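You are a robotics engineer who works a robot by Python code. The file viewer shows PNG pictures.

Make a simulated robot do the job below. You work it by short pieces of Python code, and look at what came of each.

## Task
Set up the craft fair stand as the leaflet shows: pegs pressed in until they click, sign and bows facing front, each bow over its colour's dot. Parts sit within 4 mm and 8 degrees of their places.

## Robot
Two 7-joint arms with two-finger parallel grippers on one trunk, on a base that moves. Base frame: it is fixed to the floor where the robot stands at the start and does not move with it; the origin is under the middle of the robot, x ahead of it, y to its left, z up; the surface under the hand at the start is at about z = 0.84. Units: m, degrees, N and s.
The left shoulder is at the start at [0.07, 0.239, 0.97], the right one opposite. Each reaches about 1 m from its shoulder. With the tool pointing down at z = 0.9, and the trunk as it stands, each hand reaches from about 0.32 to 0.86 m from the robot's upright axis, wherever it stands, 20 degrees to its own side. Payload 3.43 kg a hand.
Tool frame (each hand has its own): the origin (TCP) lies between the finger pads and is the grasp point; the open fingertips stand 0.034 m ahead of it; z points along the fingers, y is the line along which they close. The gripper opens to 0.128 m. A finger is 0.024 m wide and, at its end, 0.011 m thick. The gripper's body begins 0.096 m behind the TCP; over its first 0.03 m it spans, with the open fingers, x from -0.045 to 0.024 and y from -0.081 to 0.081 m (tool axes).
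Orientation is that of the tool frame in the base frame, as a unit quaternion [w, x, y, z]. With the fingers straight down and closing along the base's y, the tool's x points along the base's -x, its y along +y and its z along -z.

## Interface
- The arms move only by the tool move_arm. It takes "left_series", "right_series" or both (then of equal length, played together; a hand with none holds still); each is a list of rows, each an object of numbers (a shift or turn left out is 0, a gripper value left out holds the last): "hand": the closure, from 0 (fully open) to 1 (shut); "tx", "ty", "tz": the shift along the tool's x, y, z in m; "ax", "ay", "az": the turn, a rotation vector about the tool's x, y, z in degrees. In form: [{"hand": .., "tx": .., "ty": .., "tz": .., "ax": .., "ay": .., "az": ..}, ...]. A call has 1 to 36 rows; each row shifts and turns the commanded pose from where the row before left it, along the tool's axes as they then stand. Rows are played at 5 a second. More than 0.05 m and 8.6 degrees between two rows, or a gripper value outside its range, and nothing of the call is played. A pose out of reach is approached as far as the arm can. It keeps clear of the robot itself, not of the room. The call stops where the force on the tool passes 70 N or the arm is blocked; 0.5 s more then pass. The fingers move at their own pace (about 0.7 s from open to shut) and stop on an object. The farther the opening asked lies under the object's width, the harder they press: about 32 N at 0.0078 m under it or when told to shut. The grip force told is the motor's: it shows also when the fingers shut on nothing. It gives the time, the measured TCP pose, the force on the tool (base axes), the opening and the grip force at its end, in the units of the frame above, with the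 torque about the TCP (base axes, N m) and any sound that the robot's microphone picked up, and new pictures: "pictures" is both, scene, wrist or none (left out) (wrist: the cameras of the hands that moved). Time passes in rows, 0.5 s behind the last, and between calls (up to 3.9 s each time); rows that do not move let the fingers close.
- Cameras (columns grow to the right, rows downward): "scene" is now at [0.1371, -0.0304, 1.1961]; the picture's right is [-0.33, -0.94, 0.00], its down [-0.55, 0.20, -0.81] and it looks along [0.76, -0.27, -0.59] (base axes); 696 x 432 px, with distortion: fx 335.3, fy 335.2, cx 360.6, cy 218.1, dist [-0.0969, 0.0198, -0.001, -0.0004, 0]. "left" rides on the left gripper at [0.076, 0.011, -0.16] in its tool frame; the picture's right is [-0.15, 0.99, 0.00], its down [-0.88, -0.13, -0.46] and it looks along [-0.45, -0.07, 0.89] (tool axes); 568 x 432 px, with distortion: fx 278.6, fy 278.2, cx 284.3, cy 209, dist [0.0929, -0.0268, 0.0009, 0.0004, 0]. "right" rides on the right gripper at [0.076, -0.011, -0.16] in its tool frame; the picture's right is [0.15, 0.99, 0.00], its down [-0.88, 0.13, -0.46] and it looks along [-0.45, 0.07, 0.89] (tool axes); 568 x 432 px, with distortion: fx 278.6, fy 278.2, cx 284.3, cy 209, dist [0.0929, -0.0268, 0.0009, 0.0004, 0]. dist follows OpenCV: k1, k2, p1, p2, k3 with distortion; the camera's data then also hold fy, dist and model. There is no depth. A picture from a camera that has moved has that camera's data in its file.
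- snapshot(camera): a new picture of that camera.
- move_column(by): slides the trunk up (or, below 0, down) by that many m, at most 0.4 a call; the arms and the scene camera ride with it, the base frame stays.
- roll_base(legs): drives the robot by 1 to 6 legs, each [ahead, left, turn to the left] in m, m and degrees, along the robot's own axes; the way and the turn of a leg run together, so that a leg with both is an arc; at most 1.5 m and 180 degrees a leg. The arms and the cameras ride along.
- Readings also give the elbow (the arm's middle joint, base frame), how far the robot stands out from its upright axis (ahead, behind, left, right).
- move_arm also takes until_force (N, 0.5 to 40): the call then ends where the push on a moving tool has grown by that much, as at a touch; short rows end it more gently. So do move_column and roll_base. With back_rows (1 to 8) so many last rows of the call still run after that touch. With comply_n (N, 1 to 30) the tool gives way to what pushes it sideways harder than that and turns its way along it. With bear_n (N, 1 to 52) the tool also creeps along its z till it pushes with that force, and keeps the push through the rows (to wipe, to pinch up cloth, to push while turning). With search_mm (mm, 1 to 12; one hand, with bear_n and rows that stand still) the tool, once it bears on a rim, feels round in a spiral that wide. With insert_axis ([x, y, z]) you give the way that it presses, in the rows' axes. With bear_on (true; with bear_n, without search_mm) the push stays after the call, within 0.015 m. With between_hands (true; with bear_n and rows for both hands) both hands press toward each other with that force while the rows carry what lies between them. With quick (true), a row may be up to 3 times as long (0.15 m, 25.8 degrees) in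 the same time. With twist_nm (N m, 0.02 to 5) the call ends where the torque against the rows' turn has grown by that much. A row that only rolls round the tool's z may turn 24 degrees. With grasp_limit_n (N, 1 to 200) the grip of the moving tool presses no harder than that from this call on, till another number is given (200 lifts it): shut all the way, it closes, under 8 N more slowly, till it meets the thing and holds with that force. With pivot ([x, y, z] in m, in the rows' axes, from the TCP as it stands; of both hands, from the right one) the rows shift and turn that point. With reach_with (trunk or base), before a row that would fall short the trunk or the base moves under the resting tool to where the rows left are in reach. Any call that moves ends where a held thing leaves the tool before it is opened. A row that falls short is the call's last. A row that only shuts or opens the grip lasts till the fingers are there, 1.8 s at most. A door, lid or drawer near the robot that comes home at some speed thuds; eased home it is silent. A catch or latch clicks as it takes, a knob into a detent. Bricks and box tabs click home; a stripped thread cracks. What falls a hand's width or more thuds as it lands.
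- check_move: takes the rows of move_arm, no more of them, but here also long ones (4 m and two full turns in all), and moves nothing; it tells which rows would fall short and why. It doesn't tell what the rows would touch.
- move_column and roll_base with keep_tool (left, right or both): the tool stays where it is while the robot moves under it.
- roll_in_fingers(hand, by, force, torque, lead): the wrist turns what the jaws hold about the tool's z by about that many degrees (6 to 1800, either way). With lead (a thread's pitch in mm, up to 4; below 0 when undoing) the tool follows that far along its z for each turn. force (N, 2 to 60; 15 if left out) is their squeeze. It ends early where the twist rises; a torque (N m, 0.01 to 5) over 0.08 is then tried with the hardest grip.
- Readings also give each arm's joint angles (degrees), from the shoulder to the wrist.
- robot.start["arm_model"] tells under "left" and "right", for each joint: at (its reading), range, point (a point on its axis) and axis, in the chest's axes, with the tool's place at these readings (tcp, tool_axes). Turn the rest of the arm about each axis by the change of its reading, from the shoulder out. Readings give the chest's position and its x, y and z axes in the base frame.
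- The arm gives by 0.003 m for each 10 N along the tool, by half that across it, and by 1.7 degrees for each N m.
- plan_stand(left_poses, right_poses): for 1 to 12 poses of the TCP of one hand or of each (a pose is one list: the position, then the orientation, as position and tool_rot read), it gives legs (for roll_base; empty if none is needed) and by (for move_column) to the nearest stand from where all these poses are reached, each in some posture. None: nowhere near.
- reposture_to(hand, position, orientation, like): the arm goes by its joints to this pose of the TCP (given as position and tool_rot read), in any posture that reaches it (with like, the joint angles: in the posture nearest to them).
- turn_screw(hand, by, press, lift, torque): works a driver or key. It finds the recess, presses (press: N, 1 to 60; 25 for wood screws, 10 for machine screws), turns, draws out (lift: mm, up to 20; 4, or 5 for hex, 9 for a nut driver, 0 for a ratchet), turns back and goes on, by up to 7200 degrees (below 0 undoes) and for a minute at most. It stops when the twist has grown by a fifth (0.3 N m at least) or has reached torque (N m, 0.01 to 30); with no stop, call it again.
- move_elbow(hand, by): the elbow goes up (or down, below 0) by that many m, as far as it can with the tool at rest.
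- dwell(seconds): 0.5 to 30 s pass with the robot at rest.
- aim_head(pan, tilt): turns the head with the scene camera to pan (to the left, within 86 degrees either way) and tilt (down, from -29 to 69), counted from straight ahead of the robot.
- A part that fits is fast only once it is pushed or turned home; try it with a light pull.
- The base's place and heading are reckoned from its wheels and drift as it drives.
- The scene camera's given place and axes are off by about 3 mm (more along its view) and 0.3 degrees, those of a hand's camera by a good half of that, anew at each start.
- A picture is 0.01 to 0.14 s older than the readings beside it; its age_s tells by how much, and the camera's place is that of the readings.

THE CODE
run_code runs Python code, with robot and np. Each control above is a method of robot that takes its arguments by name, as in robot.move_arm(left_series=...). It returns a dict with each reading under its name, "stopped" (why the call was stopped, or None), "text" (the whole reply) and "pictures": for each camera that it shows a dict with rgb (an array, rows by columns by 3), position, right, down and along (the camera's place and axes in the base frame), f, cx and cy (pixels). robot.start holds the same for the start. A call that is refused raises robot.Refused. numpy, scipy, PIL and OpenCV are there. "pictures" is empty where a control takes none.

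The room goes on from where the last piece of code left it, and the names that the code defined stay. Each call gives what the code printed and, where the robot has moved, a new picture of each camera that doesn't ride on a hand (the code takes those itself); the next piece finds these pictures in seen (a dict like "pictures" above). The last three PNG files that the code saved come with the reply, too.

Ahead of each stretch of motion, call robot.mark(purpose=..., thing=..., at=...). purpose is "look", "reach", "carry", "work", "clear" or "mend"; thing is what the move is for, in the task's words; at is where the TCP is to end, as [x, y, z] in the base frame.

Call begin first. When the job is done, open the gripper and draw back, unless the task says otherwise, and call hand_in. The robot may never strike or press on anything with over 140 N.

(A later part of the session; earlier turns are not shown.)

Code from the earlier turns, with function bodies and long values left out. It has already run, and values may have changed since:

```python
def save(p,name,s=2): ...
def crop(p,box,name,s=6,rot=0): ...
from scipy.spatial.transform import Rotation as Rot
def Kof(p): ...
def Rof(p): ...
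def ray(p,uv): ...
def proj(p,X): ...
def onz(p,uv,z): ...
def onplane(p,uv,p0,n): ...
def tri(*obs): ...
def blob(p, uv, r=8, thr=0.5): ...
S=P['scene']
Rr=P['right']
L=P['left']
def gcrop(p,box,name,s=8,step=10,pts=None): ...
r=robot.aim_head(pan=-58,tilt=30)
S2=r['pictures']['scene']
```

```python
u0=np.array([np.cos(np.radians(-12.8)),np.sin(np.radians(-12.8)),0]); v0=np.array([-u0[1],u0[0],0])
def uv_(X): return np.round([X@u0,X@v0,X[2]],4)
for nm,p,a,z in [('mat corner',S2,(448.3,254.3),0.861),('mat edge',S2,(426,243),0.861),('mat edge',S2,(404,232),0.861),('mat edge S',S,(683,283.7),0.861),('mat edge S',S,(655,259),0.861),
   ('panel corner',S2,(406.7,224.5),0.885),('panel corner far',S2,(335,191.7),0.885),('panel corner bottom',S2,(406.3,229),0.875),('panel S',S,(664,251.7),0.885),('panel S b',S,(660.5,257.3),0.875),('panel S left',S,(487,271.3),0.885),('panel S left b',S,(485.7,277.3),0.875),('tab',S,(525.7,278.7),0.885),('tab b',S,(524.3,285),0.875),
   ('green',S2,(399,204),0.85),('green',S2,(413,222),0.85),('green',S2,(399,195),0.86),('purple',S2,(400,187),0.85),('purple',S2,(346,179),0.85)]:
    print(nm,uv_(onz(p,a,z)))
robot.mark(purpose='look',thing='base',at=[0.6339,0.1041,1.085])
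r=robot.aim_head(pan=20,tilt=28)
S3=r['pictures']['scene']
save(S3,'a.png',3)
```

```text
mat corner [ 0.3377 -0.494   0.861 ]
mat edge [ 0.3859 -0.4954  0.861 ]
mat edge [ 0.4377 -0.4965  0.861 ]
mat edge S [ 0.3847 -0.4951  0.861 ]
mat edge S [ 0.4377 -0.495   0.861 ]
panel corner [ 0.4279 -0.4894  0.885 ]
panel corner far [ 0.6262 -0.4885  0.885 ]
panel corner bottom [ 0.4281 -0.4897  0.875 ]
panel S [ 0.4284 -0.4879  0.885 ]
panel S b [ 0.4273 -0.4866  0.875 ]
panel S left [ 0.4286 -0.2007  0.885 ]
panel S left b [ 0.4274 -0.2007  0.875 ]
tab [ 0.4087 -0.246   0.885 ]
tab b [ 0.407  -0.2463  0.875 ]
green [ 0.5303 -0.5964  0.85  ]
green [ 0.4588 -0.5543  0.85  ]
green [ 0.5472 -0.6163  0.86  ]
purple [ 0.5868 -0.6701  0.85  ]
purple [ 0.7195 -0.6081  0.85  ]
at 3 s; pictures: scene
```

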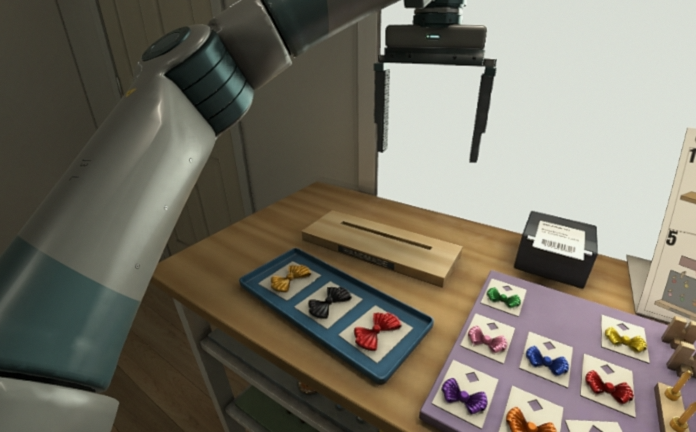

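```python
from scipy.spatial.transform import Slerp
from scipy.optimize import least_squares
from scipy.interpolate import PchipInterpolator, CubicSpline
AM=robot.start['arm_model']
Z=np.array([0,0,1.])
def q2R(q): return Rot.from_quat([q[1],q[2],q[3],q[0]]).as_matrix()
def R2q(R):
    q=Rot.from_matrix(R).as_quat(); return [float(q[3]),float(q[0]),float(q[1]),float(q[2])]
def rotv(ax,deg): return Rot.from_rotvec(np.array(ax,float)/np.linalg.norm(ax)*np.radians(deg)).as_matrix()
def frame(z,x):
    z=np.array(z,float);z/=np.linalg.norm(z);x=np.array(x,float);x=x-z*(x@z);x/=np.linalg.norm(x);return np.array([x,np.cross(z,x),z]).T
ST={}
def upd(r):
    for k,v in r.items():
        if k not in('pictures','text'): ST[k]=v
    return r
upd(r)
def pose(h): return np.array(ST[h+'_position'],float),q2R(ST[h+'_tool_rot'])
def fk(h,q,chest=None):
    m=AM[h];R=np.eye(3);t=np.zeros(3);pts=[]
    for i in range(7):
        p=np.array(m['point'][i]);pts.append(R@p+t)
        Ri=rotv(m['axis'][i],q[i]-m['at'][i]) if q[i]!=m['at'][i] else np.eye(3)
        t=R@(p-Ri@p)+t;R=R@Ri
    if chest is None: chest=(np.array(ST['chest position']),np.array(ST['chest axes']).T)
    c,C=chest
    return C@(R@np.array(m['tcp'])+t)+c, C@R@np.array(m['tool_axes']).T,[C@p+c for p in pts]
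def ik(h,p,R,q0,chest=None,w=0.0004):
    rg=np.array(AM[h]['range']);lo,hi=rg[:,0]+1,rg[:,1]-1
    q0=np.clip(q0,lo+1e-3,hi-1e-3)
    def f(q):
        a,b,_=fk(h,q,chest)
        return np.r_[(a-p)*10,Rot.from_matrix(b@R.T).as_rotvec()*3,w*(q-q0),0.0002*(q-(lo+hi)/2)]
    s=least_squares(f,q0,bounds=(lo,hi),max_nfev=60)
    a,b,pts=fk(h,s.x,chest)
    return s.x,np.linalg.norm(a-p),np.degrees(Rot.from_matrix(b@R.T).magnitude()),pts
def mkrows(p0,R0,poses):
    rows=[];p,R=p0,R0
    for (pn,Rn,g) in poses:
        d=R.T@(pn-p);a=np.degrees(Rot.from_matrix(R.T@Rn).as_rotvec())
        row=dict(tx=float(d[0]),ty=float(d[1]),tz=float(d[2]),ax=float(a[0]),ay=float(a[1]),az=float(a[2]))
        if g is not None: row['hand']=float(np.clip(g,0,1))
        rows.append(row);p,R=pn,Rn
    return rows
def G(w): return 1-w/0.128
def path(way,vmax=0.04,amax=7.5,n=None,rnd=0.35):
    # way: list of (p,R,g); smooth path through/near the waypoints, eased at both ends
    ps=np.array([w[0] for w in way],float);Rs=Rot.from_matrix([w[1] for w in way]);gs=np.array([w[2] for w in way],float)
    c=[0]
    for i in range(1,len(way)):
        c.append(c[-1]+max(np.linalg.norm(ps[i]-ps[i-1])/vmax,np.degrees((Rs[i-1].inv()*Rs[i]).magnitude())/amax,0.3))
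    c=np.array(c);sl=Slerp(c,Rs)
    s=np.linspace(0,c[-1],600)
    pp=np.array([np.interp(s,c,ps[:,k]) for k in range(3)]).T; qq=sl(s).as_quat()
    for i in range(1,len(qq)):
        if qq[i]@qq[i-1]<0: qq[i]*=-1
    if len(way)>2 and rnd>0:
        from scipy.ndimage import gaussian_filter1d as gf
        sg=rnd*min(np.diff(c).min(),3)/(s[1]-s[0]);k=min(int(4*sg)+1,599)
        def sm(a):
            e=np.vstack([2*a[0]-a[k:0:-1],a,2*a[-1]-a[-2:-k-2:-1]]);return gf(e,sg,axis=0)[k:-k]
        pp=sm(pp);qq=sm(qq)
    if n is None: n=int(np.ceil(c[-1]+1.5))
    v=np.ones(n)
    if n>=4: v[0]=v[-1]=0.45; 
    if n>=7: v[0]=v[-1]=0.35; v[1]=v[-2]=0.8
    tt=np.cumsum(v)/v.sum()*c[-1]
    out=[]
    for t in tt:
        p=np.array([np.interp(t,s,pp[:,k]) for k in range(3)]);q=np.array([np.interp(t,s,qq[:,k]) for k in range(4)])
        out.append((p,Rot.from_quat(q/np.linalg.norm(q)).as_matrix(),float(np.interp(t,c,gs))))
    return out
def simik(h,poses,q0=None,chest=None,every=3):
    q=np.array(ST[h+'_joint angles'],float) if q0 is None else q0
    for i,(p,R,g) in enumerate(poses):
        q,e,ea,pts=ik(h,p,R,q,chest)
        if i%every==0 or i==len(poses)-1 or e>0.003: print(i,np.round(q),round(e,4),round(ea,1),'elbow',np.round(pts[3],2),'wrist',np.round(pts[5],2))
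    return q
for h in['left','right']: print(fk(h,ST[h+'_joint angles'])[0],pose(h)[0])
def UV(u,v,z): return u*u0+v*v0+z*Z
nb=np.array([np.cos(np.radians(-10.8)),np.sin(np.radians(-10.8)),0]); vb=np.array([-nb[1],nb[0],0])
p0,R0=pose('right')
for sgn in(1,-1):
    print('camera side',sgn)
    Rg=frame(v0-0.07*Z,sgn*u0); Ru=frame(vb,sgn*Z)
    for via in ([1,-1] if sgn==1 else [0]):
        way=[(p0,R0,0)]
        if via: way.append((UV(0.55,-0.45,1.1),frame(v0*0.6-Z,via*v0),0))
        way+=[(UV(0.575,-0.56,1.0),Rg,0),(UV(0.575,-0.485,0.938),Rg,0)]
        q=simik('right',path(way),every=100)
        q=simik('right',path([way[-1],(UV(0.5,-0.48,1.08),Rg,0),(UV(0.5,-0.2,1.12),Ru,0),(np.array([0.664,0.045,1.01]),Ru,0)]),q0=q,every=8)
        print()
```

```text
0 [ -6.  86.  13.  68.  -9. 101.   4.] 0.0001 0.0 elbow [ 0.1  -0.67  0.94] wrist [ 0.39 -0.83  0.97]
8 [ 15.  71.  35.  95. -27.  90.  20.] 0.0 0.0 elbow [ 0.13 -0.65  0.86] wrist [ 0.35 -0.72  1.1 ]
16 [ 39.  69.   4. 115. -33.  61. -30.] 0.0 0.0 elbow [ 0.19 -0.64  0.87] wrist [ 0.4  -0.54  1.12]
24 [ 68.  44. -45. 111. -61.  37. -29.] 0.0 0.0 elbow [ 0.38 -0.52  0.87] wrist [ 0.56 -0.29  1.04]
28 [ 72.  31. -56.  98. -64.  32. -34.] 0.0 0.0 elbow [ 0.44 -0.44  0.87] wrist [ 0.62 -0.19  1.01]

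0 [ -15.  137.   38.   94.  -43.   98. -152.] 0.0 0.0 elbow [ 0.18 -0.52  1.28] wrist [ 0.47 -0.37  1.35]
5 [ -45.  112.   92.   97.  -59.  114. -171.] 0.0171 3.3 elbow [ 0.2  -0.63  1.1 ] wrist [ 0.41 -0.49  1.33]
6 [ -54.  109.  104.  100.  -59.  114. -171.] 0.0391 7.4 elbow [ 0.2  -0.63  1.08] wrist [ 0.39 -0.5   1.32]
7 [ -64.  107.  118.  103.  -59.  114. -171.] 0.0621 11.5 elbow [ 0.2  -0.64  1.05] wrist [ 0.38 -0.51  1.31]
8 [ -65.  106.  121.  104.  -57.  114. -171.] 0.0858 16.0 elbow [ 0.2  -0.64  1.05] wrist [ 0.36 -0.51  1.31]
9 [ -65.  106.  123.  105.  -54.  114. -171.] 0.1111 20.6 elbow [ 0.19 -0.64  1.05] wrist [ 0.34 -0.52  1.32]
10 [ -65.  105.  125.  105.  -51.  114. -171.] 0.1369 25.2 elbow [ 0.19 -0.64  1.05] wrist [ 0.33 -0.52  1.33]
11 [ -65.  105.  128.  106.  -50.  114. -171.] 0.1609 29.2 elbow [ 0.18 -0.65  1.05] wrist [ 0.31 -0.52  1.33]
12 [ -65.  105.  131.  108.  -50.  114. -171.] 0.1817 32.7 elbow [ 0.18 -0.65  1.05] wrist [ 0.29 -0.51  1.34]
13 [ -65.  105.  134.  111.  -50.  114. -171.] 0.2017 36.0 elbow [ 0.18 -0.65  1.05] wrist [ 0.27 -0.5   1.34]
14 [ -65.  106.  138.  113.  -51.  114. -171.] 0.2225 39.1 elbow [ 0.18 -0.65  1.05] wrist [ 0.24 -0.49  1.34]
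15 [ -65.  106.  142.  117.  -52.  114. -171.] 0.2445 42.0 elbow [ 0.18 -0.64  1.05] wrist [ 0.22 -0.47  1.34]
16 [ -65.  107.  146.  120.  -53.  114. -171.] 0.268 44.6 elbow [ 0.19 -0.64  1.05] wrist [ 0.19 -0.46  1.34]
17 [ -65.  107.  146.  124.  -55.  114. -171.] 0.2786 50.0 elbow [ 0.19 -0.64  1.06] wrist [ 0.19 -0.44  1.33]
18 [ -65.  104.  146.  135.  -62.  106. -171.] 0.2984 53.4 elbow [ 0.17 -0.65  1.05] wrist [ 0.16 -0.4   1.28]
21 [  -2.  115.  -26.   62. -163. -101. -171.] 0.0088 2.6 elbow [ 0.1  -0.63  1.14] wrist [ 0.36 -0.85  1.1 ]
22 [  -8.  110.  -16.   55. -163. -107. -171.] 0.0184 5.3 elbow [ 0.12 -0.64  1.1 ] wrist [ 0.37 -0.88  1.08]
23 [ -23.  106.    2.   46. -163. -114. -171.] 0.0267 7.5 elbow [ 0.15 -0.65  1.07] wrist [ 0.38 -0.9   1.06]
24 [ -27.  103.   12.   46. -163. -114. -171.] 0.0315 10.5 elbow [ 0.14 -0.65  1.05] wrist [ 0.38 -0.9   1.04]
25 [ -35.  101.   22.   47. -163. -114. -171.] 0.0389 13.1 elbow [ 0.15 -0.66  1.03] wrist [ 0.39 -0.89  1.01]
26 [ -47.  100.   33.   48. -163. -114. -171.] 0.0492 15.3 elbow [ 0.16 -0.66  1.01] wrist [ 0.41 -0.88  0.99]
27 [ -56.  101.   42.   48. -163. -114. -171.] 0.0595 17.1 elbow [ 0.17 -0.66  1.01] wrist [ 0.43 -0.87  0.97]
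28 [ -61.  101.   46.   49. -163. -114. -171.] 0.0643 18.0 elbow [ 0.17 -0.65  1.  ] wrist [ 0.43 -0.87  0.97]
0 [ -53.  101.   39.   50. -163. -114. -171.] 0.0633 17.3 elbow [ 0.16 -0.66  1.01] wrist [ 0.43 -0.86  0.98]
1 [ -18.  100.    6.   60. -163. -108. -171.] 0.0559 16.0 elbow [ 0.12 -0.66  1.03] wrist [ 0.4  -0.85  1.01]
2 [   8.  102.  -17.   67. -163. -105. -171.] 0.048 13.8 elbow [ 0.09 -0.66  1.05] wrist [ 0.38 -0.84  1.04]
3 [  21.  105.  -27.   72. -163. -103. -171.] 0.0416 11.8 elbow [ 0.06 -0.66  1.07] wrist [ 0.36 -0.82  1.07]
4 [  28.  106.  -30.   76. -163. -101. -171.] 0.0404 11.4 elbow [ 0.05 -0.65  1.08] wrist [ 0.35 -0.81  1.1 ]
5 [  33.  106.  -31.   79. -163.  -98. -171.] 0.0476 13.3 elbow [ 0.04 -0.65  1.07] wrist [ 0.34 -0.79  1.11]
6 [  37.  106.  -30.   82. -163.  -95. -171.] 0.0608 16.9 elbow [ 0.03 -0.66  1.07] wrist [ 0.34 -0.77  1.13]
7 [  40.  105.  -29.   86. -163.  -91. -171.] 0.0764 21.1 elbow [ 0.03 -0.66  1.06] wrist [ 0.35 -0.75  1.14]
8 [  43.  104.  -27.   89. -163.  -88. -171.] 0.0929 25.4 elbow [ 0.03 -0.66  1.05] wrist [ 0.35 -0.73  1.15]
9 [  45.  103.  -25.   92. -163.  -85. -171.] 0.11 29.7 elbow [ 0.03 -0.66  1.05] wrist [ 0.35 -0.71  1.17]
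10 [  46.  102.  -23.   96. -163.  -81. -171.] 0.1277 34.1 elbow [ 0.03 -0.66  1.05] wrist [ 0.34 -0.69  1.18]
11 [  48.  102.  -20.   99. -163.  -78. -171.] 0.1461 38.5 elbow [ 0.03 -0.66  1.05] wrist [ 0.33 -0.66  1.2 ]
12 [  49.  103.  -18.  103. -163.  -73. -171.] 0.1652 42.8 elbow [ 0.03 -0.66  1.05] wrist [ 0.32 -0.64  1.22]
13 [  50.  104.  -15.  108. -163.  -67. -171.] 0.1853 46.9 elbow [ 0.02 -0.66  1.06] wrist [ 0.3  -0.61  1.23]
14 [  52.  108.  -13.  116. -163.  -58. -171.] 0.207 50.7 elbow [-0.01 -0.65  1.07] wrist [ 0.26 -0.56  1.25]
15 [  55.  119.   -7.  134. -163.  -32. -171.] 0.2329 53.0 elbow [-0.08 -0.62  1.11] wrist [ 0.18 -0.45  1.25]
16 [  46.  128.    8.  143. -163.  -14. -171.] 0.2424 55.1 elbow [-0.1  -0.57  1.18] wrist [ 0.15 -0.36  1.25]
17 [  35.  136.   18.  143. -163.   -5. -171.] 0.2372 57.6 elbow [-0.09 -0.53  1.25] wrist [ 0.17 -0.3   1.26]
18 [  24.  146.   26.  143. -163.    6. -171.] 0.2261 59.1 elbow [-0.05 -0.47  1.31] wrist [ 0.19 -0.24  1.26]
19 [  18.  146.   31.  143. -163.   11. -171.] 0.2187 59.4 elbow [-0.02 -0.46  1.33] wrist [ 0.21 -0.23  1.25]
20 [  12.  146.   35.  143. -163.   15. -171.] 0.2116 59.8 elbow [ 0.02 -0.46  1.33] wrist [ 0.23 -0.21  1.24]
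21 [   7.  146.   38.  143. -163.   19. -171.] 0.2059 60.5 elbow [ 0.05 -0.46  1.34] wrist [ 0.25 -0.2   1.23]
22 [   2.  146.   41.  143. -163.   22. -171.] 0.2027 61.3 elbow [ 0.08 -0.46  1.34] wrist [ 0.26 -0.2   1.22]
23 [  -2.  146.   44.  143. -163.   24. -171.] 0.2028 62.3 elbow [ 0.11 -0.46  1.34] wrist [ 0.27 -0.19  1.21]
24 [  -6.  146.   46.  143. -163.   27. -171.] 0.2068 63.3 elbow [ 0.13 -0.46  1.33] wrist [ 0.28 -0.18  1.2 ]
25 [ -10.  146.   48.  143. -163.   29. -171.] 0.2152 64.5 elbow [ 0.15 -0.46  1.33] wrist [ 0.29 -0.18  1.19]
26 [ -13.  146.   50.  142. -163.   30. -171.] 0.2262 65.8 elbow [ 0.18 -0.46  1.32] wrist [ 0.3  -0.17  1.19]
27 [ -17.  146.   51.  139. -163.   28. -171.] 0.2306 67.8 elbow [ 0.2  -0.46  1.32] wrist [ 0.32 -0.17  1.19]
28 [ -18.  146.   51.  138. -163.   27. -171.] 0.2331 68.7 elbow [ 0.2  -0.46  1.31] wrist [ 0.33 -0.17  1.19]

camera side -1
0 [ -15.  136.   37.   94.  -42.   98. -150.] 0.0 0.0 elbow [ 0.18 -0.52  1.27] wrist [ 0.48 -0.38  1.35]
11 [ -65.   94.   78.   54.  -13.  112. -171.] 0.0077 1.5 elbow [ 0.13 -0.66  0.99] wrist [ 0.39 -0.87  1.05]
12 [ -65.   92.   74.   56.   -8.  110. -171.] 0.0154 3.2 elbow [ 0.12 -0.67  0.98] wrist [ 0.38 -0.87  1.03]
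15 [  21.   66.   22.   66.  -37.  111. -154.] 0.0 0.0 elbow [ 0.16 -0.63  0.83] wrist [ 0.4  -0.83  0.95]
0 [  22.   65.   25.   68.  -38.  112. -150.] 0.0 0.0 elbow [ 0.16 -0.63  0.82] wrist [ 0.39 -0.83  0.97]
8 [  42.   53.   37.   95.  -44.  106. -139.] 0.0 0.0 elbow [ 0.25 -0.59  0.81] wrist [ 0.35 -0.72  1.1 ]
16 [  61.   22.   34.  115.  -65.  110. -171.] 0.0 0.0 elbow [ 0.42 -0.41  0.8 ] wrist [ 0.4  -0.54  1.12]
17 [  63.   15.   35.  118.  -70.  114. -171.] 0.005 0.9 elbow [ 0.45 -0.37  0.81] wrist [ 0.41 -0.51  1.11]
18 [  63.   11.   33.  120.  -75.  114. -171.] 0.0131 2.4 elbow [ 0.45 -0.34  0.8 ] wrist [ 0.42 -0.48  1.11]
19 [  62.    7.   31.  122.  -79.  114. -171.] 0.0212 4.0 elbow [ 0.46 -0.31  0.79] wrist [ 0.43 -0.44  1.1 ]
20 [  61.    3.   28.  123.  -84.  114. -171.] 0.03 5.8 elbow [ 0.46 -0.28  0.79] wrist [ 0.44 -0.41  1.1 ]
21 [  61.    0.   25.  124.  -89.  114. -171.] 0.0396 7.8 elbow [ 0.46 -0.25  0.78] wrist [ 0.45 -0.38  1.1 ]
22 [  54.   25.   -4.  126.  -90.   74. -171.] 0.0391 10.6 elbow [ 0.4  -0.42  0.77] wrist [ 0.46 -0.33  1.09]
23 [  84.   56.  -68.  126.  -90.   15. -171.] 0.0335 10.7 elbow [ 0.34 -0.58  0.95] wrist [ 0.47 -0.28  1.05]
24 [ 118.   49. -118.  111. -140.  -26. -117.] 0.0001 0.0 elbow [ 0.34 -0.54  1.1 ] wrist [ 0.56 -0.29  1.04]
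28 [ 103.   36. -103.   98. -150.  -20. -111.] 0.0 0.0 elbow [ 0.43 -0.46  1.05] wrist [ 0.62 -0.19  1.01]
at 3 s; pictures: none, as the robot has not moved
```

```python
def margin(h,p,R,dz,dy=0,dx=0,zmin=0.98,tries=6,seed=0):
    rg=np.array(AM[h]['range']);ch=(np.array([0.003+dx,dy,0.97+dz]),np.eye(3));rs=np.random.RandomState(seed);best=None
    mid=rg.mean(1);half=(rg[:,1]-rg[:,0])/2
    for t in range(tries):
        q0=np.array([50,70,-30,80,0,50,0.])+rs.randn(7)*[30,25,30,10,50,25,60]
        def f(q):
            a,b,pts=fk(h,q,ch)
            return np.r_[(a-p)*100,Rot.from_matrix(b@R.T).as_rotvec()*30,0.5*((q-mid)/half)**4,20*max(0,zmin-pts[3][2])]
        s=least_squares(f,np.clip(q0,rg[:,0]+1,rg[:,1]-1),bounds=(rg[:,0],rg[:,1]),max_nfev=60)
        if s.x[5]>-20 and (best is None or s.cost<best.cost): best=s
    if best is None: return None
    a,b,pts=fk(h,best.x,ch)
    return np.round(best.x),round(np.linalg.norm(a-p),3),round(float(np.min(half-abs(best.x-mid)))),np.round(pts[3],2)
C=np.array([0.690,0.182,0])
keys={'panel grasp':('right',UV(0.575,-0.485,0.938),frame(v0-0.07*Z,u0)),
'panel in':('right',np.array([0.664,0.045,1.01]),frame(vb,Z)),
'hold':('left',C+1.03*Z,frame(-Z,vb)),
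'hold2':('left',C+1.03*Z,frame(-Z,-vb)),
'peg pick near':('right',np.array([0.322,-0.245,0.912]),frame(-Z,u0)),
'peg far left low':('right',C+0.107*vb-0.045*nb+0.947*Z,frame(nb,Z)),
'peg far left up':('right',C+0.107*vb-0.045*nb+1.037*Z,frame(nb,Z)),
'peg right low':('right',C-0.107*vb-0.045*nb+0.947*Z,frame(nb,Z)),
'card pick':('right',np.array([0.39,-0.0,0.895]),frame(-Z,u0)),
'sign in':('right',C+1.15*Z,frame(-Z,vb))}
for k,(h,p,R) in keys.items():
    for dz in (0,0.1,0.2):
        print(k,dz,margin(h,p,R,dz,tries=3))
```

```text
panel grasp 0 (array([ 85.,  90., -88.,  66.,  -3., 100.,  -3.]), np.float64(0.0), 15, array([ 0.11, -0.67,  0.97]))
panel grasp 0.1 (array([ 42.,  86., -58.,  63.,  -2., 100., -17.]), np.float64(0.0), 15, array([ 0.12, -0.66,  1.04]))
panel grasp 0.2 (array([ 39.,  79., -66.,  54.,  -2., 103., -27.]), np.float64(0.0), 12, array([ 0.15, -0.65,  1.1 ]))
panel in 0 (array([ 91.,  37., -85.,  98., -14.,  18., -74.]), np.float64(0.0), 46, array([ 0.43, -0.47,  0.98]))
panel in 0.1 (array([ 74.,  36., -76.,  98., -29.,  20., -71.]), np.float64(0.0), 46, array([ 0.43, -0.46,  0.98]))
panel in 0.2 (array([ 57.,  32., -65.,  93., -42.,  27., -73.]), np.float64(0.0), 51, array([ 0.4 , -0.44,  0.98]))
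hold 0 (array([ 126.,   20., -115.,   62.,  -55.,   97.,  116.]), np.float64(0.0), 18, array([0.41, 0.36, 1.2 ]))
hold 0.1 (array([ 118.,   25., -111.,   74.,  -63.,   90.,  123.]), np.float64(0.0), 25, array([0.43, 0.39, 1.25]))
hold 0.2 (array([ 108.,   28., -107.,   80.,  -72.,   85.,  128.]), np.float64(0.0), 30, array([0.44, 0.41, 1.29]))
hold2 0 (array([ 126.,   20., -114.,   62.,  -56.,   98.,  -63.]), np.float64(0.0), 17, array([0.41, 0.36, 1.2 ]))
hold2 0.1 (array([ 117.,   25., -109.,   74.,  -64.,   91.,  -56.]), np.float64(0.0), 24, array([0.43, 0.4 , 1.25]))
hold2 0.2 (array([ 107.,   28., -106.,   80.,  -73.,   86.,  -52.]), np.float64(0.0), 29, array([0.45, 0.42, 1.28]))
peg pick near 0 (array([129.,  57., -95., 144., -55.,  89.,  99.]), np.float64(0.002), 0, array([ 0.27, -0.58,  1.14]))
peg pick near 0.1 (array([ 115.,   57., -101.,  144.,  -70.,   85.,   98.]), np.float64(0.03), 0, array([ 0.31, -0.58,  1.18]))
peg pick near 0.2 (array([  95.,   57., -102.,  144.,  -89.,   83.,  100.]), np.float64(0.036), 0, array([ 0.33, -0.58,  1.19]))
peg far left low 0 (array([ 79., -23., -83.,  76., 164., 104.,  81.]), np.float64(0.029), 0, array([ 0.44, -0.04,  0.9 ]))
peg far left low 0.1 (array([ 73., -23., -92.,  72., 163., 102.,  90.]), np.float64(0.027), 0, array([ 0.43, -0.04,  0.96]))
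peg far left low 0.2 (array([ 59., -23., -90.,  66., 149.,  96.,  91.]), np.float64(0.028), 0, array([ 0.4 , -0.04,  0.97]))
peg far left up 0 (array([ 84., -23., -75.,  78., 164., 103.,  74.]), np.float64(0.036), 0, array([ 0.45, -0.04,  0.94]))
peg far left up 0.1 (array([ 78., -23., -84.,  76., 164., 104.,  82.]), np.float64(0.028), 0, array([ 0.44, -0.04,  1.  ]))
peg far left up 0.2 (array([ 69., -23., -90.,  72., 159., 101.,  88.]), np.float64(0.026), 0, array([ 0.43, -0.04,  1.04]))
peg right low 0 (array([ 70.,  -3., -75., 111., 155., 115.,  66.]), np.float64(0.012), 0, array([ 0.47, -0.19,  0.83]))
peg right low 0.1 (array([ 65.,  -0., -86., 108., 152., 115.,  78.]), np.float64(0.006), 0, array([ 0.46, -0.2 ,  0.9 ]))
peg right low 0.2 (array([ 63.,  -0., -98., 102., 153., 115.,  92.]), np.float64(0.0), 0, array([ 0.45, -0.2 ,  0.97]))
card pick 0 (array([123.,  17., -97., 123., -61.,  76., 113.]), np.float64(0.0), 21, array([ 0.42, -0.33,  1.2 ]))
card pick 0.1 (array([ 111.,   15., -101.,  128.,  -76.,   73.,  122.]), np.float64(0.0), 16, array([ 0.46, -0.32,  1.22]))
card pick 0.2 (array([  96.,   14., -103.,  128.,  -93.,   77.,  126.]), np.float64(0.0), 16, array([ 0.49, -0.31,  1.21]))
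sign in 0 (array([125., -23., -91.,  13., -67., 109., -38.]), np.float64(0.059), 0, array([ 0.38, -0.04,  1.19]))
sign in 0.1 (array([117., -23., -91.,  18., -71., 106., -35.]), np.float64(0.03), 0, array([ 0.41, -0.04,  1.25]))
sign in 0.2 (array([109., -23., -91.,  21., -75., 102., -33.]), np.float64(0.01), 0, array([ 0.43, -0.04,  1.3 ]))
at 3 s; pictures: none, as the robot has not moved
```

```python
def _prep(h):
    m=AM[h];A=np.array(m['axis'],float);A/=np.linalg.norm(A,axis=1)[:,None];Pn=np.array(m['point'],float)
    def dav(a,b,c):
        b=b-a*(a@b);b/=np.linalg.norm(b);B=np.array([np.cross(b,a),b,a]).T
        lam=np.arctan2(np.cross(a,c)@b,a@c);return B,lam,Rot.from_rotvec(b*lam).as_matrix()
    T=np.array(m['tool_axes']).T
    return dict(A=A,S=Pn[1],E=Pn[3],W=Pn[5],T=T,w=T.T@(Pn[5]-np.array(m['tcp'])),d1=dav(*A[:3]),d2=dav(*A[4:]),at=np.array(m['at']),rg=np.array(m['range']))
PR={h:_prep(h) for h in('left','right')}
def _dec(R,d):
    B,lam,Rl=d;M=B.T@R@Rl@B
    be=np.arccos(np.clip(M[:,2,2],-1,1));al=np.arctan2(M[:,1,2],M[:,0,2]);ga=np.arctan2(M[:,2,1],-M[:,2,0])
    return [np.degrees(np.c_[al,be-lam,ga]),np.degrees(np.c_[al+np.pi,-be-lam,ga+np.pi])]
def allik(h,p,R,base=(0,0,0,0),npsi=72):
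    k=PR[h];Cc=rotv(Z,base[2]) if base[2] else np.eye(3);c=np.array([base[0],base[1],0.97+base[3]])+Cc@np.array([0.003,0,0])
    p=Cc.T@(p-c);R=Cc.T@R;W=p+R@k['w'];D=W-k['S'];d=np.linalg.norm(D)
    a=k['A'][3];s=k['S']-k['E'];w=k['W']-k['E'];sp=s-a*(a@s);wp=w-a*(a@w);dd=d*d-(a@(s-w))**2
    cs=(sp@sp+wp@wp-dd)/(2*np.linalg.norm(sp)*np.linalg.norm(wp))
    if abs(cs)>1: return None
    t0=np.arctan2(np.cross(wp,sp)@a,wp@sp);c4=[(np.degrees(t0+sg*np.arccos(cs))+k['at'][3]+180)%360-180 for sg in(1,-1)]
    q4=max(c4);R4=rotv(a,q4-k['at'][3]+1e-9);W4=R4@w-s;e=D/d;f=W4/np.linalg.norm(W4)
    ax=np.cross(f,e);R0=Rot.from_rotvec(ax/np.linalg.norm(ax)*np.arccos(np.clip(f@e,-1,1))).as_matrix()
    Rs=Rot.from_rotvec(np.linspace(0,2*np.pi,npsi,endpoint=False)[:,None]*e).as_matrix()@R0
    el=(Rs@(-s)+k['S'])@Cc.T+c
    Rw=np.transpose(Rs@R4,(0,2,1))@R@k['T'].T
    Q=[];
    for q1 in _dec(Rs,k['d1']):
        for q2 in _dec(Rw,k['d2']):
            q=np.c_[q1+k['at'][:3],np.full(npsi,q4),q2+k['at'][4:]];mid=k['rg'].mean(1);Q.append((q-mid+180)%360-180+mid)
    Q=np.vstack(Q);el=np.vstack([el]*4);mg=np.minimum(Q-k['rg'][:,0],k['rg'][:,1]-Q).min(1)
    return Q,el,mg
def best(h,p,R,base,zmin=0.98,pos6=True):
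    o=allik(h,p,R,base)
    if o is None: return -99,None,None
    Q,el,mg=o;mg=np.where(el[:,2]>zmin,mg,-98)
    if pos6: mg=np.where(Q[:,5]>0,mg,-97)
    i=mg.argmax();return round(float(mg[i])),np.round(Q[i]),np.round(el[i],2)
print(best('right',*keys['panel grasp'][1:],(0,0,0,0.1)))
pegsXY=[(0.4478,-0.2267),(0.3317,-0.2008),(0.4377,-0.2713),(0.3215,-0.2455)]
import itertools,time
t=time.time()
for ph,hh in(('right','left'),('left','right')):
    res=[]
    for dx,dy,hd,dz in itertools.product((-0.3,-0.2,-0.1,0),(-0.2,-0.1,0,0.1,0.2,0.3),(-25,-10,5,20),(0.1,0.2,0.3)):
        b=(dx,dy,hd,dz);ms=[]
        ms.append(max(best(hh,C+1.03*Z,frame(-Z,s*vb),b)[0] for s in(1,-1)))
        if ms[0]<0: continue
        ms.append(min(best(ph,C+s*0.107*vb-o*nb+z*Z,frame(nb,Z),b,pos6=False)[0] for s in(1,-1) for z,o in((0.947,0.09),(1.037,0.04))))
        if ms[1]<0: continue
        ms.append(min(best(ph,np.array([x,y,0.93]),frame(-Z,u0),b)[0] for x,y in pegsXY))
        res.append((min(ms),ms,b))
    res.sort(key=lambda x:-x[0]);print(ph,time.time()-t)
    for x in res[:12]: print(x)
```

```text
(15, array([ 64.,  87., -83.,  63.,  -0., 100., -18.]), array([ 0.12, -0.66,  1.05]))
right 2.929637908935547
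(17, [17, 21, 32], (-0.1, 0.3, -10, 0.3))
(17, [31, 18, 17], (0, 0.3, -10, 0.3))
(12, [12, 22, 30], (-0.1, 0.3, -10, 0.2))
(11, [36, 11, 27], (0, 0.3, -25, 0.3))
(10, [33, 10, 25], (0, 0.3, -25, 0.2))
(9, [17, 9, 9], (-0.1, 0.1, 5, 0.3))
(9, [22, 9, 23], (-0.1, 0.2, -10, 0.1))
(9, [29, 9, 22], (-0.1, 0.2, -10, 0.2))
(8, [36, 12, 8], (0, 0.2, -10, 0.3))
(8, [29, 8, 26], (0, 0.3, -25, 0.1))
(7, [34, 7, 24], (-0.1, 0.2, -10, 0.3))
(7, [7, 7, 11], (0, 0.3, 5, 0.3))
left 5.322003602981567
(0, [3, 7, 0], (0, 0.1, -10, 0.2))
(0, [5, 16, 0], (0, 0.1, -10, 0.3))
(-2, [8, 6, -2], (0, 0, 5, 0.1))
(-2, [13, 14, -2], (0, 0, 5, 0.2))
(-2, [14, 22, -2], (0, 0, 5, 0.3))
(-3, [22, 30, -3], (0, -0.1, 20, 0.3))
(-4, [16, 13, -4], (0, -0.1, 20, 0.1))
(-4, [21, 21, -4], (0, -0.1, 20, 0.2))
(-18, [37, 33, -18], (0, 0, 20, 0.3))
(-19, [28, 16, -19], (0, 0, 20, 0.1))
(-19, [33, 24, -19], (0, 0, 20, 0.2))
(-19, [28, 17, -19], (0, 0.1, 5, 0.2))
at 3 s; pictures: none, as the robot has not moved
```

```python
cardsXY=[(0.39,-0.0),(0.60,-0.06),(0.37,-0.15),(0.56,-0.23)]
def score(b,verbose=False):
    it={}
    it['hold']=[max(best('left',C+1.03*Z,frame(-Z,s*vb),b)[0] for s in(1,-1))]
    it['pegin']=[best('right',C+s*0.107*vb-o*nb+z*Z,frame(nb,Z),b)[0] for s in(1,-1) for z,o in((0.947,0.09),(0.947,0.04),(1.037,0.09))]
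    it['pegpick']=[best('right',np.array([x,y,0.93]),frame(-Z,u0),b)[0] for x,y in pegsXY]
    it['cardpick']=[best('right',np.array([x,y,0.90]),frame(-Z-0.3*u0,u0),b)[0] for x,y in cardsXY]
    it['cardin']=[best('right',C+s*0.107*vb-0.11*nb+z*Z,frame(nb-0.3*Z,Z),b)[0] for s in(1,-1) for z in(0.93,1.02)]
    it['sign']=[max(best('right',p,frame(-Z,s*vb),b)[0] for s in(1,-1)) for p in(np.array([0.28,-0.42,0.94]),C+1.17*Z)]
    it['clip']=[max(best('right',p,frame(-Z,s*nb),b)[0] for s in(1,-1)) for p in(np.array([0.55,-0.27,0.92]),C+0.07*vb+1.13*Z)]
    it['panel']=[best('right',np.array([0.664,0.045,1.01]),frame(vb,Z),b)[0]]
    if verbose: print(b,it)
    return min(min(v) for v in it.values())
res=[]
for b in itertools.product((-0.1,-0.05,0,0.04),(0.25,0.3,0.35,0.4,0.45),(-25,-18,-11,-4),(0.2,0.25,0.3,0.35)):
    res.append((score(b),b))
res.sort(key=lambda x:-x[0])
for s,b in res[:8]: print(s);score(b,True)
for s,b in [x for x in res if x[1][3]==0.2][:3]: print(s);score(b,True)
print([best('right',*keys['panel grasp'][1:],(0,0,0,dz)) for dz in(0.15,0.2,0.25,0.3)])
print('table edge',[uv_(onz(S,a,0.845)) for a in [(100,409),(350,391),(600,358)]],[uv_(onz(S3,a,0.845)) for a in [(152,270),(317,182),(400,421)]])
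```

```text
13
(-0.05, 0.25, -4, 0.35) {'hold': [24], 'pegin': [22, 21, 23, 35, 35, 28], 'pegpick': [40, 19, 43, 22], 'cardpick': [33, 35, 36, 34], 'cardin': [20, 19, 17, 13], 'sign': [40, 27], 'clip': [45, 17], 'panel': [48]}
13
(0, 0.25, -11, 0.35) {'hold': [39], 'pegin': [17, 16, 18, 33, 36, 25], 'pegpick': [36, 16, 39, 19], 'cardpick': [30, 36, 32, 34], 'cardin': [18, 16, 19, 15], 'sign': [38, 23], 'clip': [43, 13], 'panel': [52]}
13
(0.04, 0.3, -18, 0.35) {'hold': [39], 'pegin': [20, 19, 20, 34, 37, 22], 'pegpick': [39, 19, 42, 23], 'cardpick': [29, 34, 34, 33], 'cardin': [18, 18, 20, 13], 'sign': [43, 23], 'clip': [43, 14], 'panel': [47]}
12
(0, 0.25, -4, 0.35) {'hold': [29], 'pegin': [23, 23, 23, 30, 36, 21], 'pegpick': [31, 12, 34, 16], 'cardpick': [24, 37, 27, 35], 'cardin': [18, 14, 21, 14], 'sign': [35, 32], 'clip': [43, 25], 'panel': [56]}
12
(0, 0.3, -11, 0.35) {'hold': [33], 'pegin': [24, 23, 24, 35, 37, 23], 'pegpick': [41, 21, 43, 25], 'cardpick': [30, 35, 36, 34], 'cardin': [18, 18, 19, 12], 'sign': [45, 28], 'clip': [45, 20], 'panel': [45]}
12
(0, 0.3, -4, 0.35) {'hold': [22], 'pegin': [23, 29, 23, 31, 37, 19], 'pegpick': [37, 17, 40, 22], 'cardpick': [25, 36, 31, 35], 'cardin': [20, 14, 21, 12], 'sign': [44, 33], 'clip': [44, 30], 'panel': [49]}
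11
(-0.05, 0.3, -4, 0.35) {'hold': [15], 'pegin': [28, 27, 28, 38, 36, 26], 'pegpick': [43, 24, 45, 28], 'cardpick': [34, 34, 36, 33], 'cardin': [18, 18, 17, 11], 'sign': [49, 32], 'clip': [44, 24], 'panel': [40]}
11
(0.04, 0.3, -11, 0.35) {'hold': [35], 'pegin': [21, 25, 21, 30, 36, 18], 'pegpick': [34, 16, 38, 20], 'cardpick': [24, 35, 29, 34], 'cardin': [19, 14, 22, 11], 'sign': [43, 32], 'clip': [43, 25], 'panel': [51]}
4
(0, 0.25, -11, 0.2) {'hold': [35], 'pegin': [6, 8, 5, 9, 13, 8], 'pegpick': [31, 10, 33, 13], 'cardpick': [22, 31, 24, 28], 'cardin': [8, 8, 4, 8], 'sign': [33, 18], 'clip': [36, 8], 'panel': [61]}
3
(0.04, 0.25, -18, 0.2) {'hold': [34], 'pegin': [3, 6, 4, 7, 13, 6], 'pegpick': [29, 9, 32, 12], 'cardpick': [20, 31, 23, 27], 'cardin': [3, 3, 5, 6], 'sign': [32, 14], 'clip': [35, 4], 'panel': [57]}
2
(-0.05, 0.25, -4, 0.2) {'hold': [23], 'pegin': [10, 9, 9, 13, 13, 11], 'pegpick': [32, 14, 30, 17], 'cardpick': [26, 29, 28, 27], 'cardin': [12, 14, 2, 10], 'sign': [36, 19], 'clip': [33, 8], 'panel': [58]}
[(14, array([ 55.,  84., -80.,  59.,   1., 101., -24.]), array([ 0.14, -0.66,  1.08])), (12, array([ 49.,  80., -80.,  54.,   1., 103., -30.]), array([ 0.15, -0.65,  1.11])), (10, array([ 45.,  75., -80.,  47.,   2., 105., -35.]), array([ 0.18, -0.64,  1.12])), (5, array([ 42.,  68., -80.,  36.,   1., 110., -38.]), array([ 0.2 , -0.62,  1.13]))]
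table edge [array([0.3142, 0.2547, 0.845 ]), array([ 0.3126, -0.0084,  0.845 ]), array([ 0.3083, -0.3038,  0.845 ])] [array([0.3218, 0.6409, 0.845 ]), array([0.8147, 0.6527, 0.845 ]), array([0.3262, 0.1366, 0.845 ])]
at 3 s; pictures: none, as the robot has not moved
```

```python
robot.mark(purpose='reach',thing='panel',at=[0.4785,-0.3627,1.1183])
r=upd(robot.move_column(by=0.15,keep_tool='both'))
def show(r,hs=('left','right')):
    print('t',r['time'],'stopped',r['stopped'],'chest',r.get('chest position'))
    for h in hs: print(h,r[h+'_position'],r[h+'_tool_rot'],'F',r[h+'_contact_force'],'M',r[h+'_moment'],'w',r[h+'_width'],r[h+'_finger_force'],'q',r[h+'_joint angles'],'el',r[h+'_elbow'])
    known=('time','left_','right_','trunk','robot x','stands','chest','head')
    for l in r['text'].split('\n'):
        if not l.startswith(known): print('  >>',l)
show(r)
r=upd(robot.aim_head(pan=-35,tilt=40)); S4=r['pictures']['scene']
p0,R0=pose('right')
def tiltR(t): return frame(v0*np.cos(np.radians(t))-Z*np.sin(np.radians(t)),u0)
way=[(p0,R0,0),(UV(0.54,-0.40,1.09),frame(v0*0.35-Z,v0),0),(UV(0.565,-0.57,1.02),tiltR(42),0)]
ps=path(way);print(len(ps))
print(robot.check_move(right_series=mkrows(p0,R0,ps+path([way[-1],(UV(0.575,-0.485,0.938),tiltR(4),0)])))['text'])
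```

```text
t 6.2 stopped None chest [0.0039, -0.0011, 1.1174]
left [0.6355, 0.1038, 1.0833] [-0.001, 0.0, 1.0, 0.0] F [0.6, 0.2, 0.7] M [-0.01, 0.01, 0.0] w 0.1279 0.1 q [106.6, 23.8, -84.3, 85.0, -75.7, 103.4, -116.3] el [0.4595, 0.3819, 1.2363]
right [0.477, -0.3599, 1.1167] [-0.001, 0.001, 1.0, 0.001] F [0.3, 0.1, 0.0] M [0.01, -0.01, 0.01] w 0.1282 0.0 q [-21.2, 129.7, 35.3, 112.9, -53.2, 82.9, -139.9] el [0.2002, -0.5584, 1.3781]
28
every row is in reach
at 8 s; pictures: scene
```

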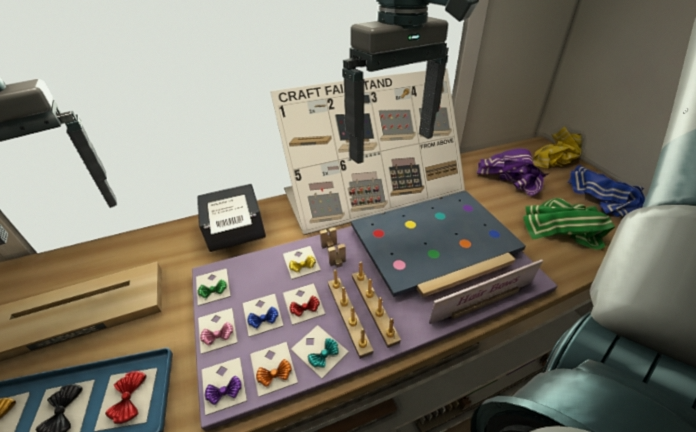

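```python
print('leaflet TL',uv_(tri((S,(375,41.5)),(S2,(79,106.5)),(S4,(270.7,91)))[0]))
print('leaflet TR',uv_(tri((S2,(289.5,76.5)),(S4,(451,67)))[0]))
print('printer',[uv_(tri((S,a),(S4,b))[0]) for a,b in [((280,145.5),(197,194)),((337.5,142.5),(249.5,181.5)),((277,171),(200,228))]])
gcrop(S4,(440,120,660,310),'a.png',8)
pr=robot.snapshot(camera='right')['pictures']['right']; Rr2=pr
L2=robot.snapshot(camera='left')['pictures']['left']
print(pr['position'],pose('right')[0]+pose('right')[1]@np.array([0.076,-0.011,-0.16]))
```

```text
leaflet TL [ 0.8191 -0.1068  1.1054]
leaflet TR [ 0.823  -0.5337  1.106 ]
printer [array([0.8138, 0.0921, 0.9082]), array([ 0.8213, -0.0274,  0.9054]), array([0.6768, 0.0857, 0.9193])]
[ 0.402  -0.3725  1.2759] [ 0.4017 -0.3723  1.2774]
at 8 s; pictures: a.png
```

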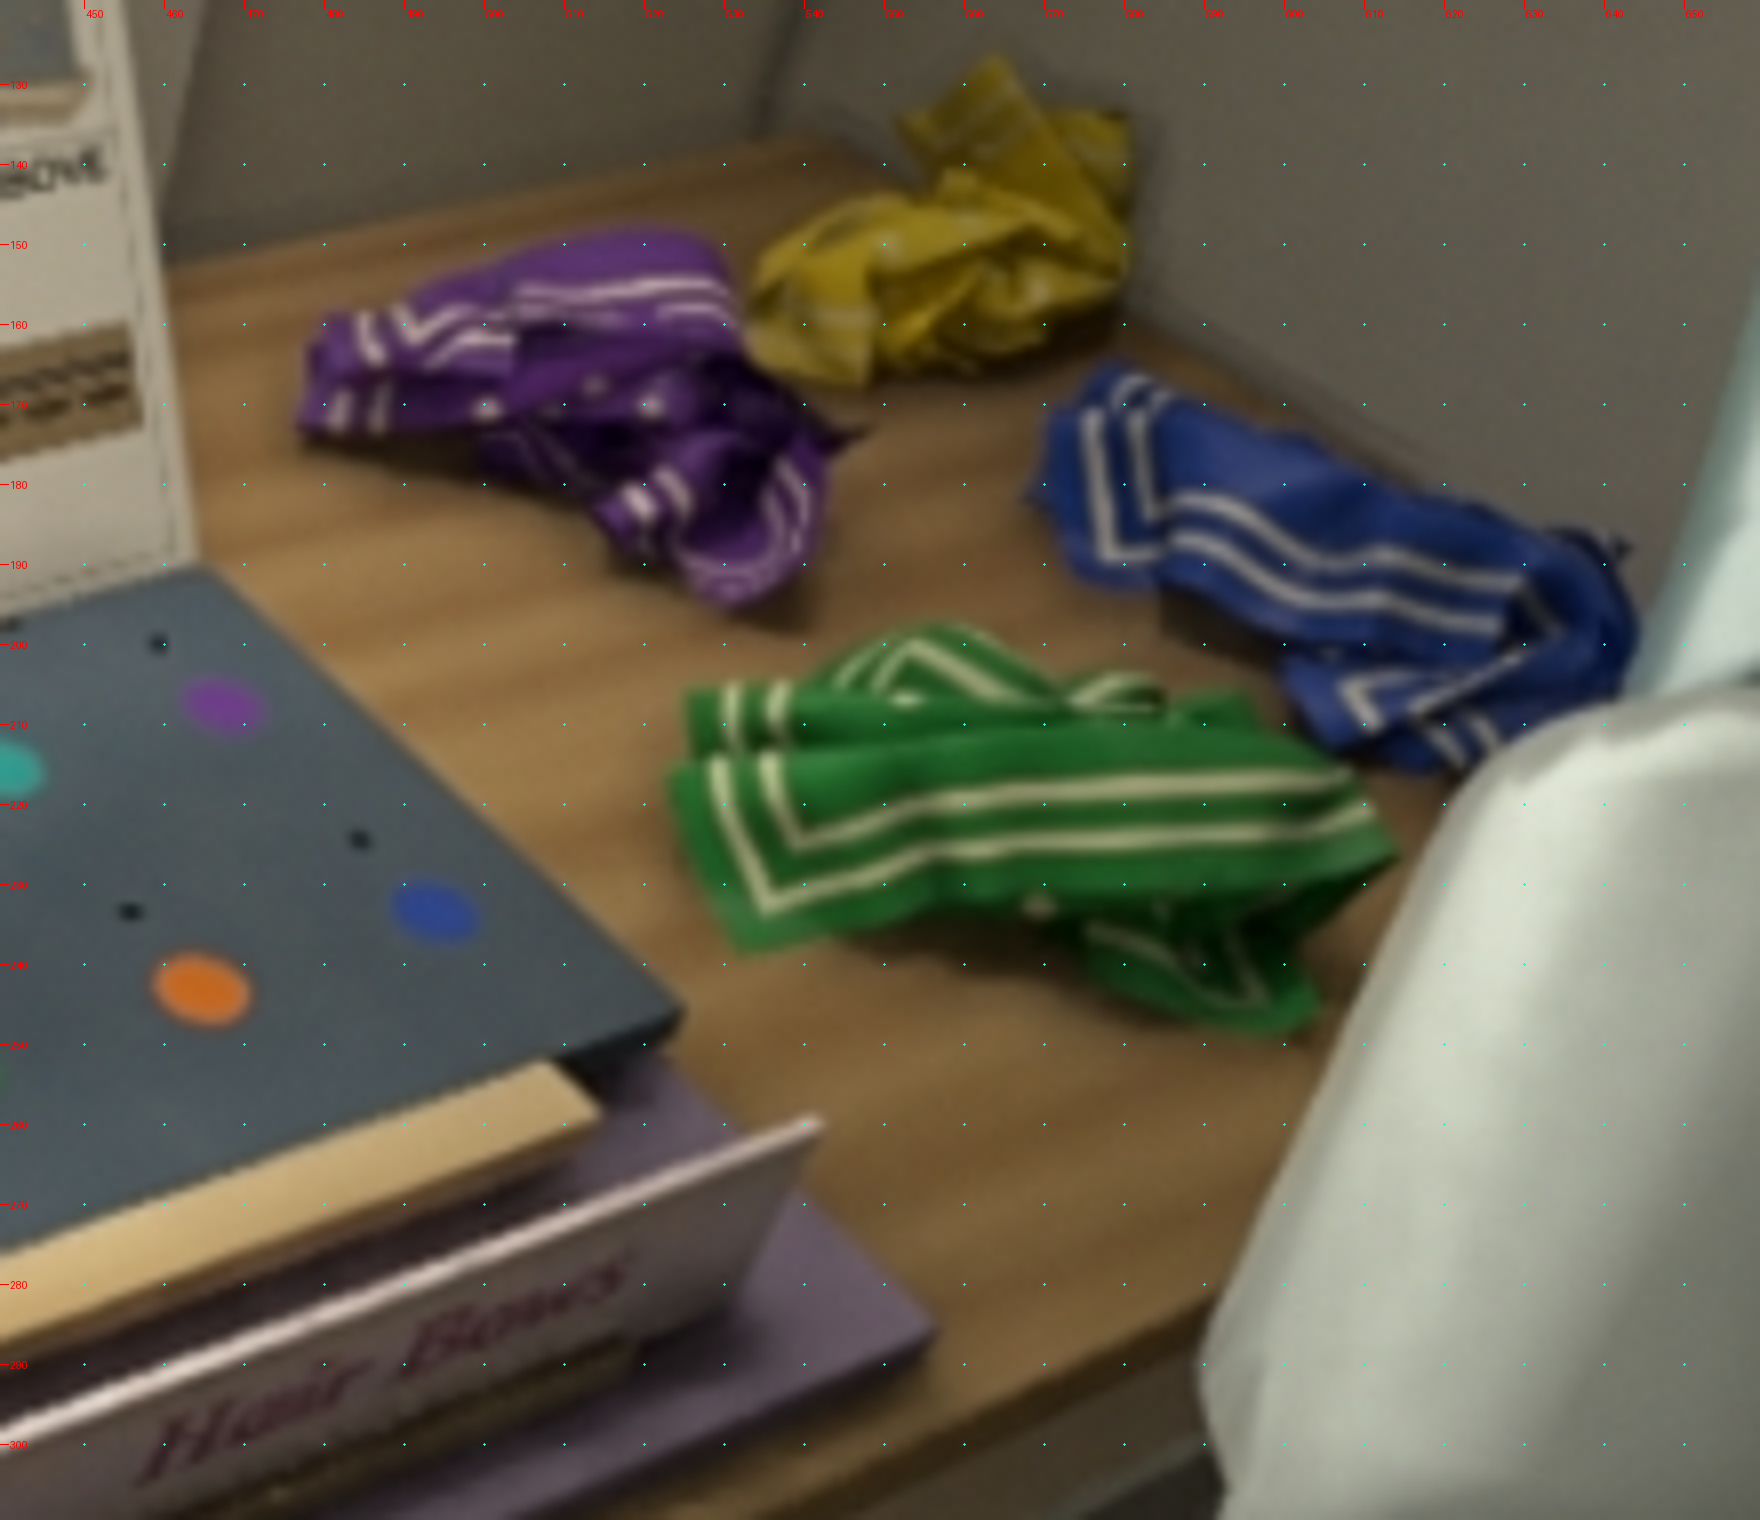

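```python
PICS=[]
def go(h,way,pics='wrist',vmax=0.04,amax=7.5,n=None,rnd=0.35,start=None,quiet=False,**kw):
    p0,R0=pose(h) if start is None else start
    g0=HG[h]
    w=[(p0,R0,g0)];
    for x in way:
        g=x[2] if len(x)>2 and x[2] is not None else w[-1][2]
        w.append((np.array(x[0],float),x[1] if x[1] is not None else w[-1][1],g))
    ps=path(w,vmax,amax,n,rnd);rows=mkrows(p0,R0,ps)
    r=robot.move_arm(**{h+'_series':rows},pictures=pics,**kw);upd(r);HG[h]=w[-1][2]
    p,R=pose(h)
    if not quiet: show(r,(h,))
    print('  rows',len(rows),'err mm',np.round((p-w[-1][0])*1000,1),'deg',np.round(np.degrees(Rot.from_matrix(R@w[-1][1].T).as_rotvec()),2),'stopped',r['stopped'])
    return r
HG={'left':0.,'right':0.}
robot.mark(purpose='reach',thing='panel',at=UV(0.565,-0.57,1.02).tolist())
r=go('right',way[1:],pics='both')
R3=r['pictures']['right'];S5=r['pictures']['scene']
save(R3,'a.png',3)
```

```text
t 14.5 stopped None chest [0.004, -0.0021, 1.1202]
right [0.4259, -0.6811, 1.0214] [-0.403, 0.908, -0.101, 0.047] F [-0.1, 0.0, -0.5] M [-0.01, -0.04, -0.01] w 0.1282 0.1 q [-7.6, 109.4, -18.9, 63.1, -15.5, 94.7, -23.5] el [0.1186, -0.6485, 1.246]
  >> right joints allow a turn about the tool's z of: [240.0, -160.0]
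  rows 28 err mm [ 1.2 -0.1  1.4] deg [-0.16 -0.2   0.01] stopped None
at 14 s; pictures: scene, a.png
```

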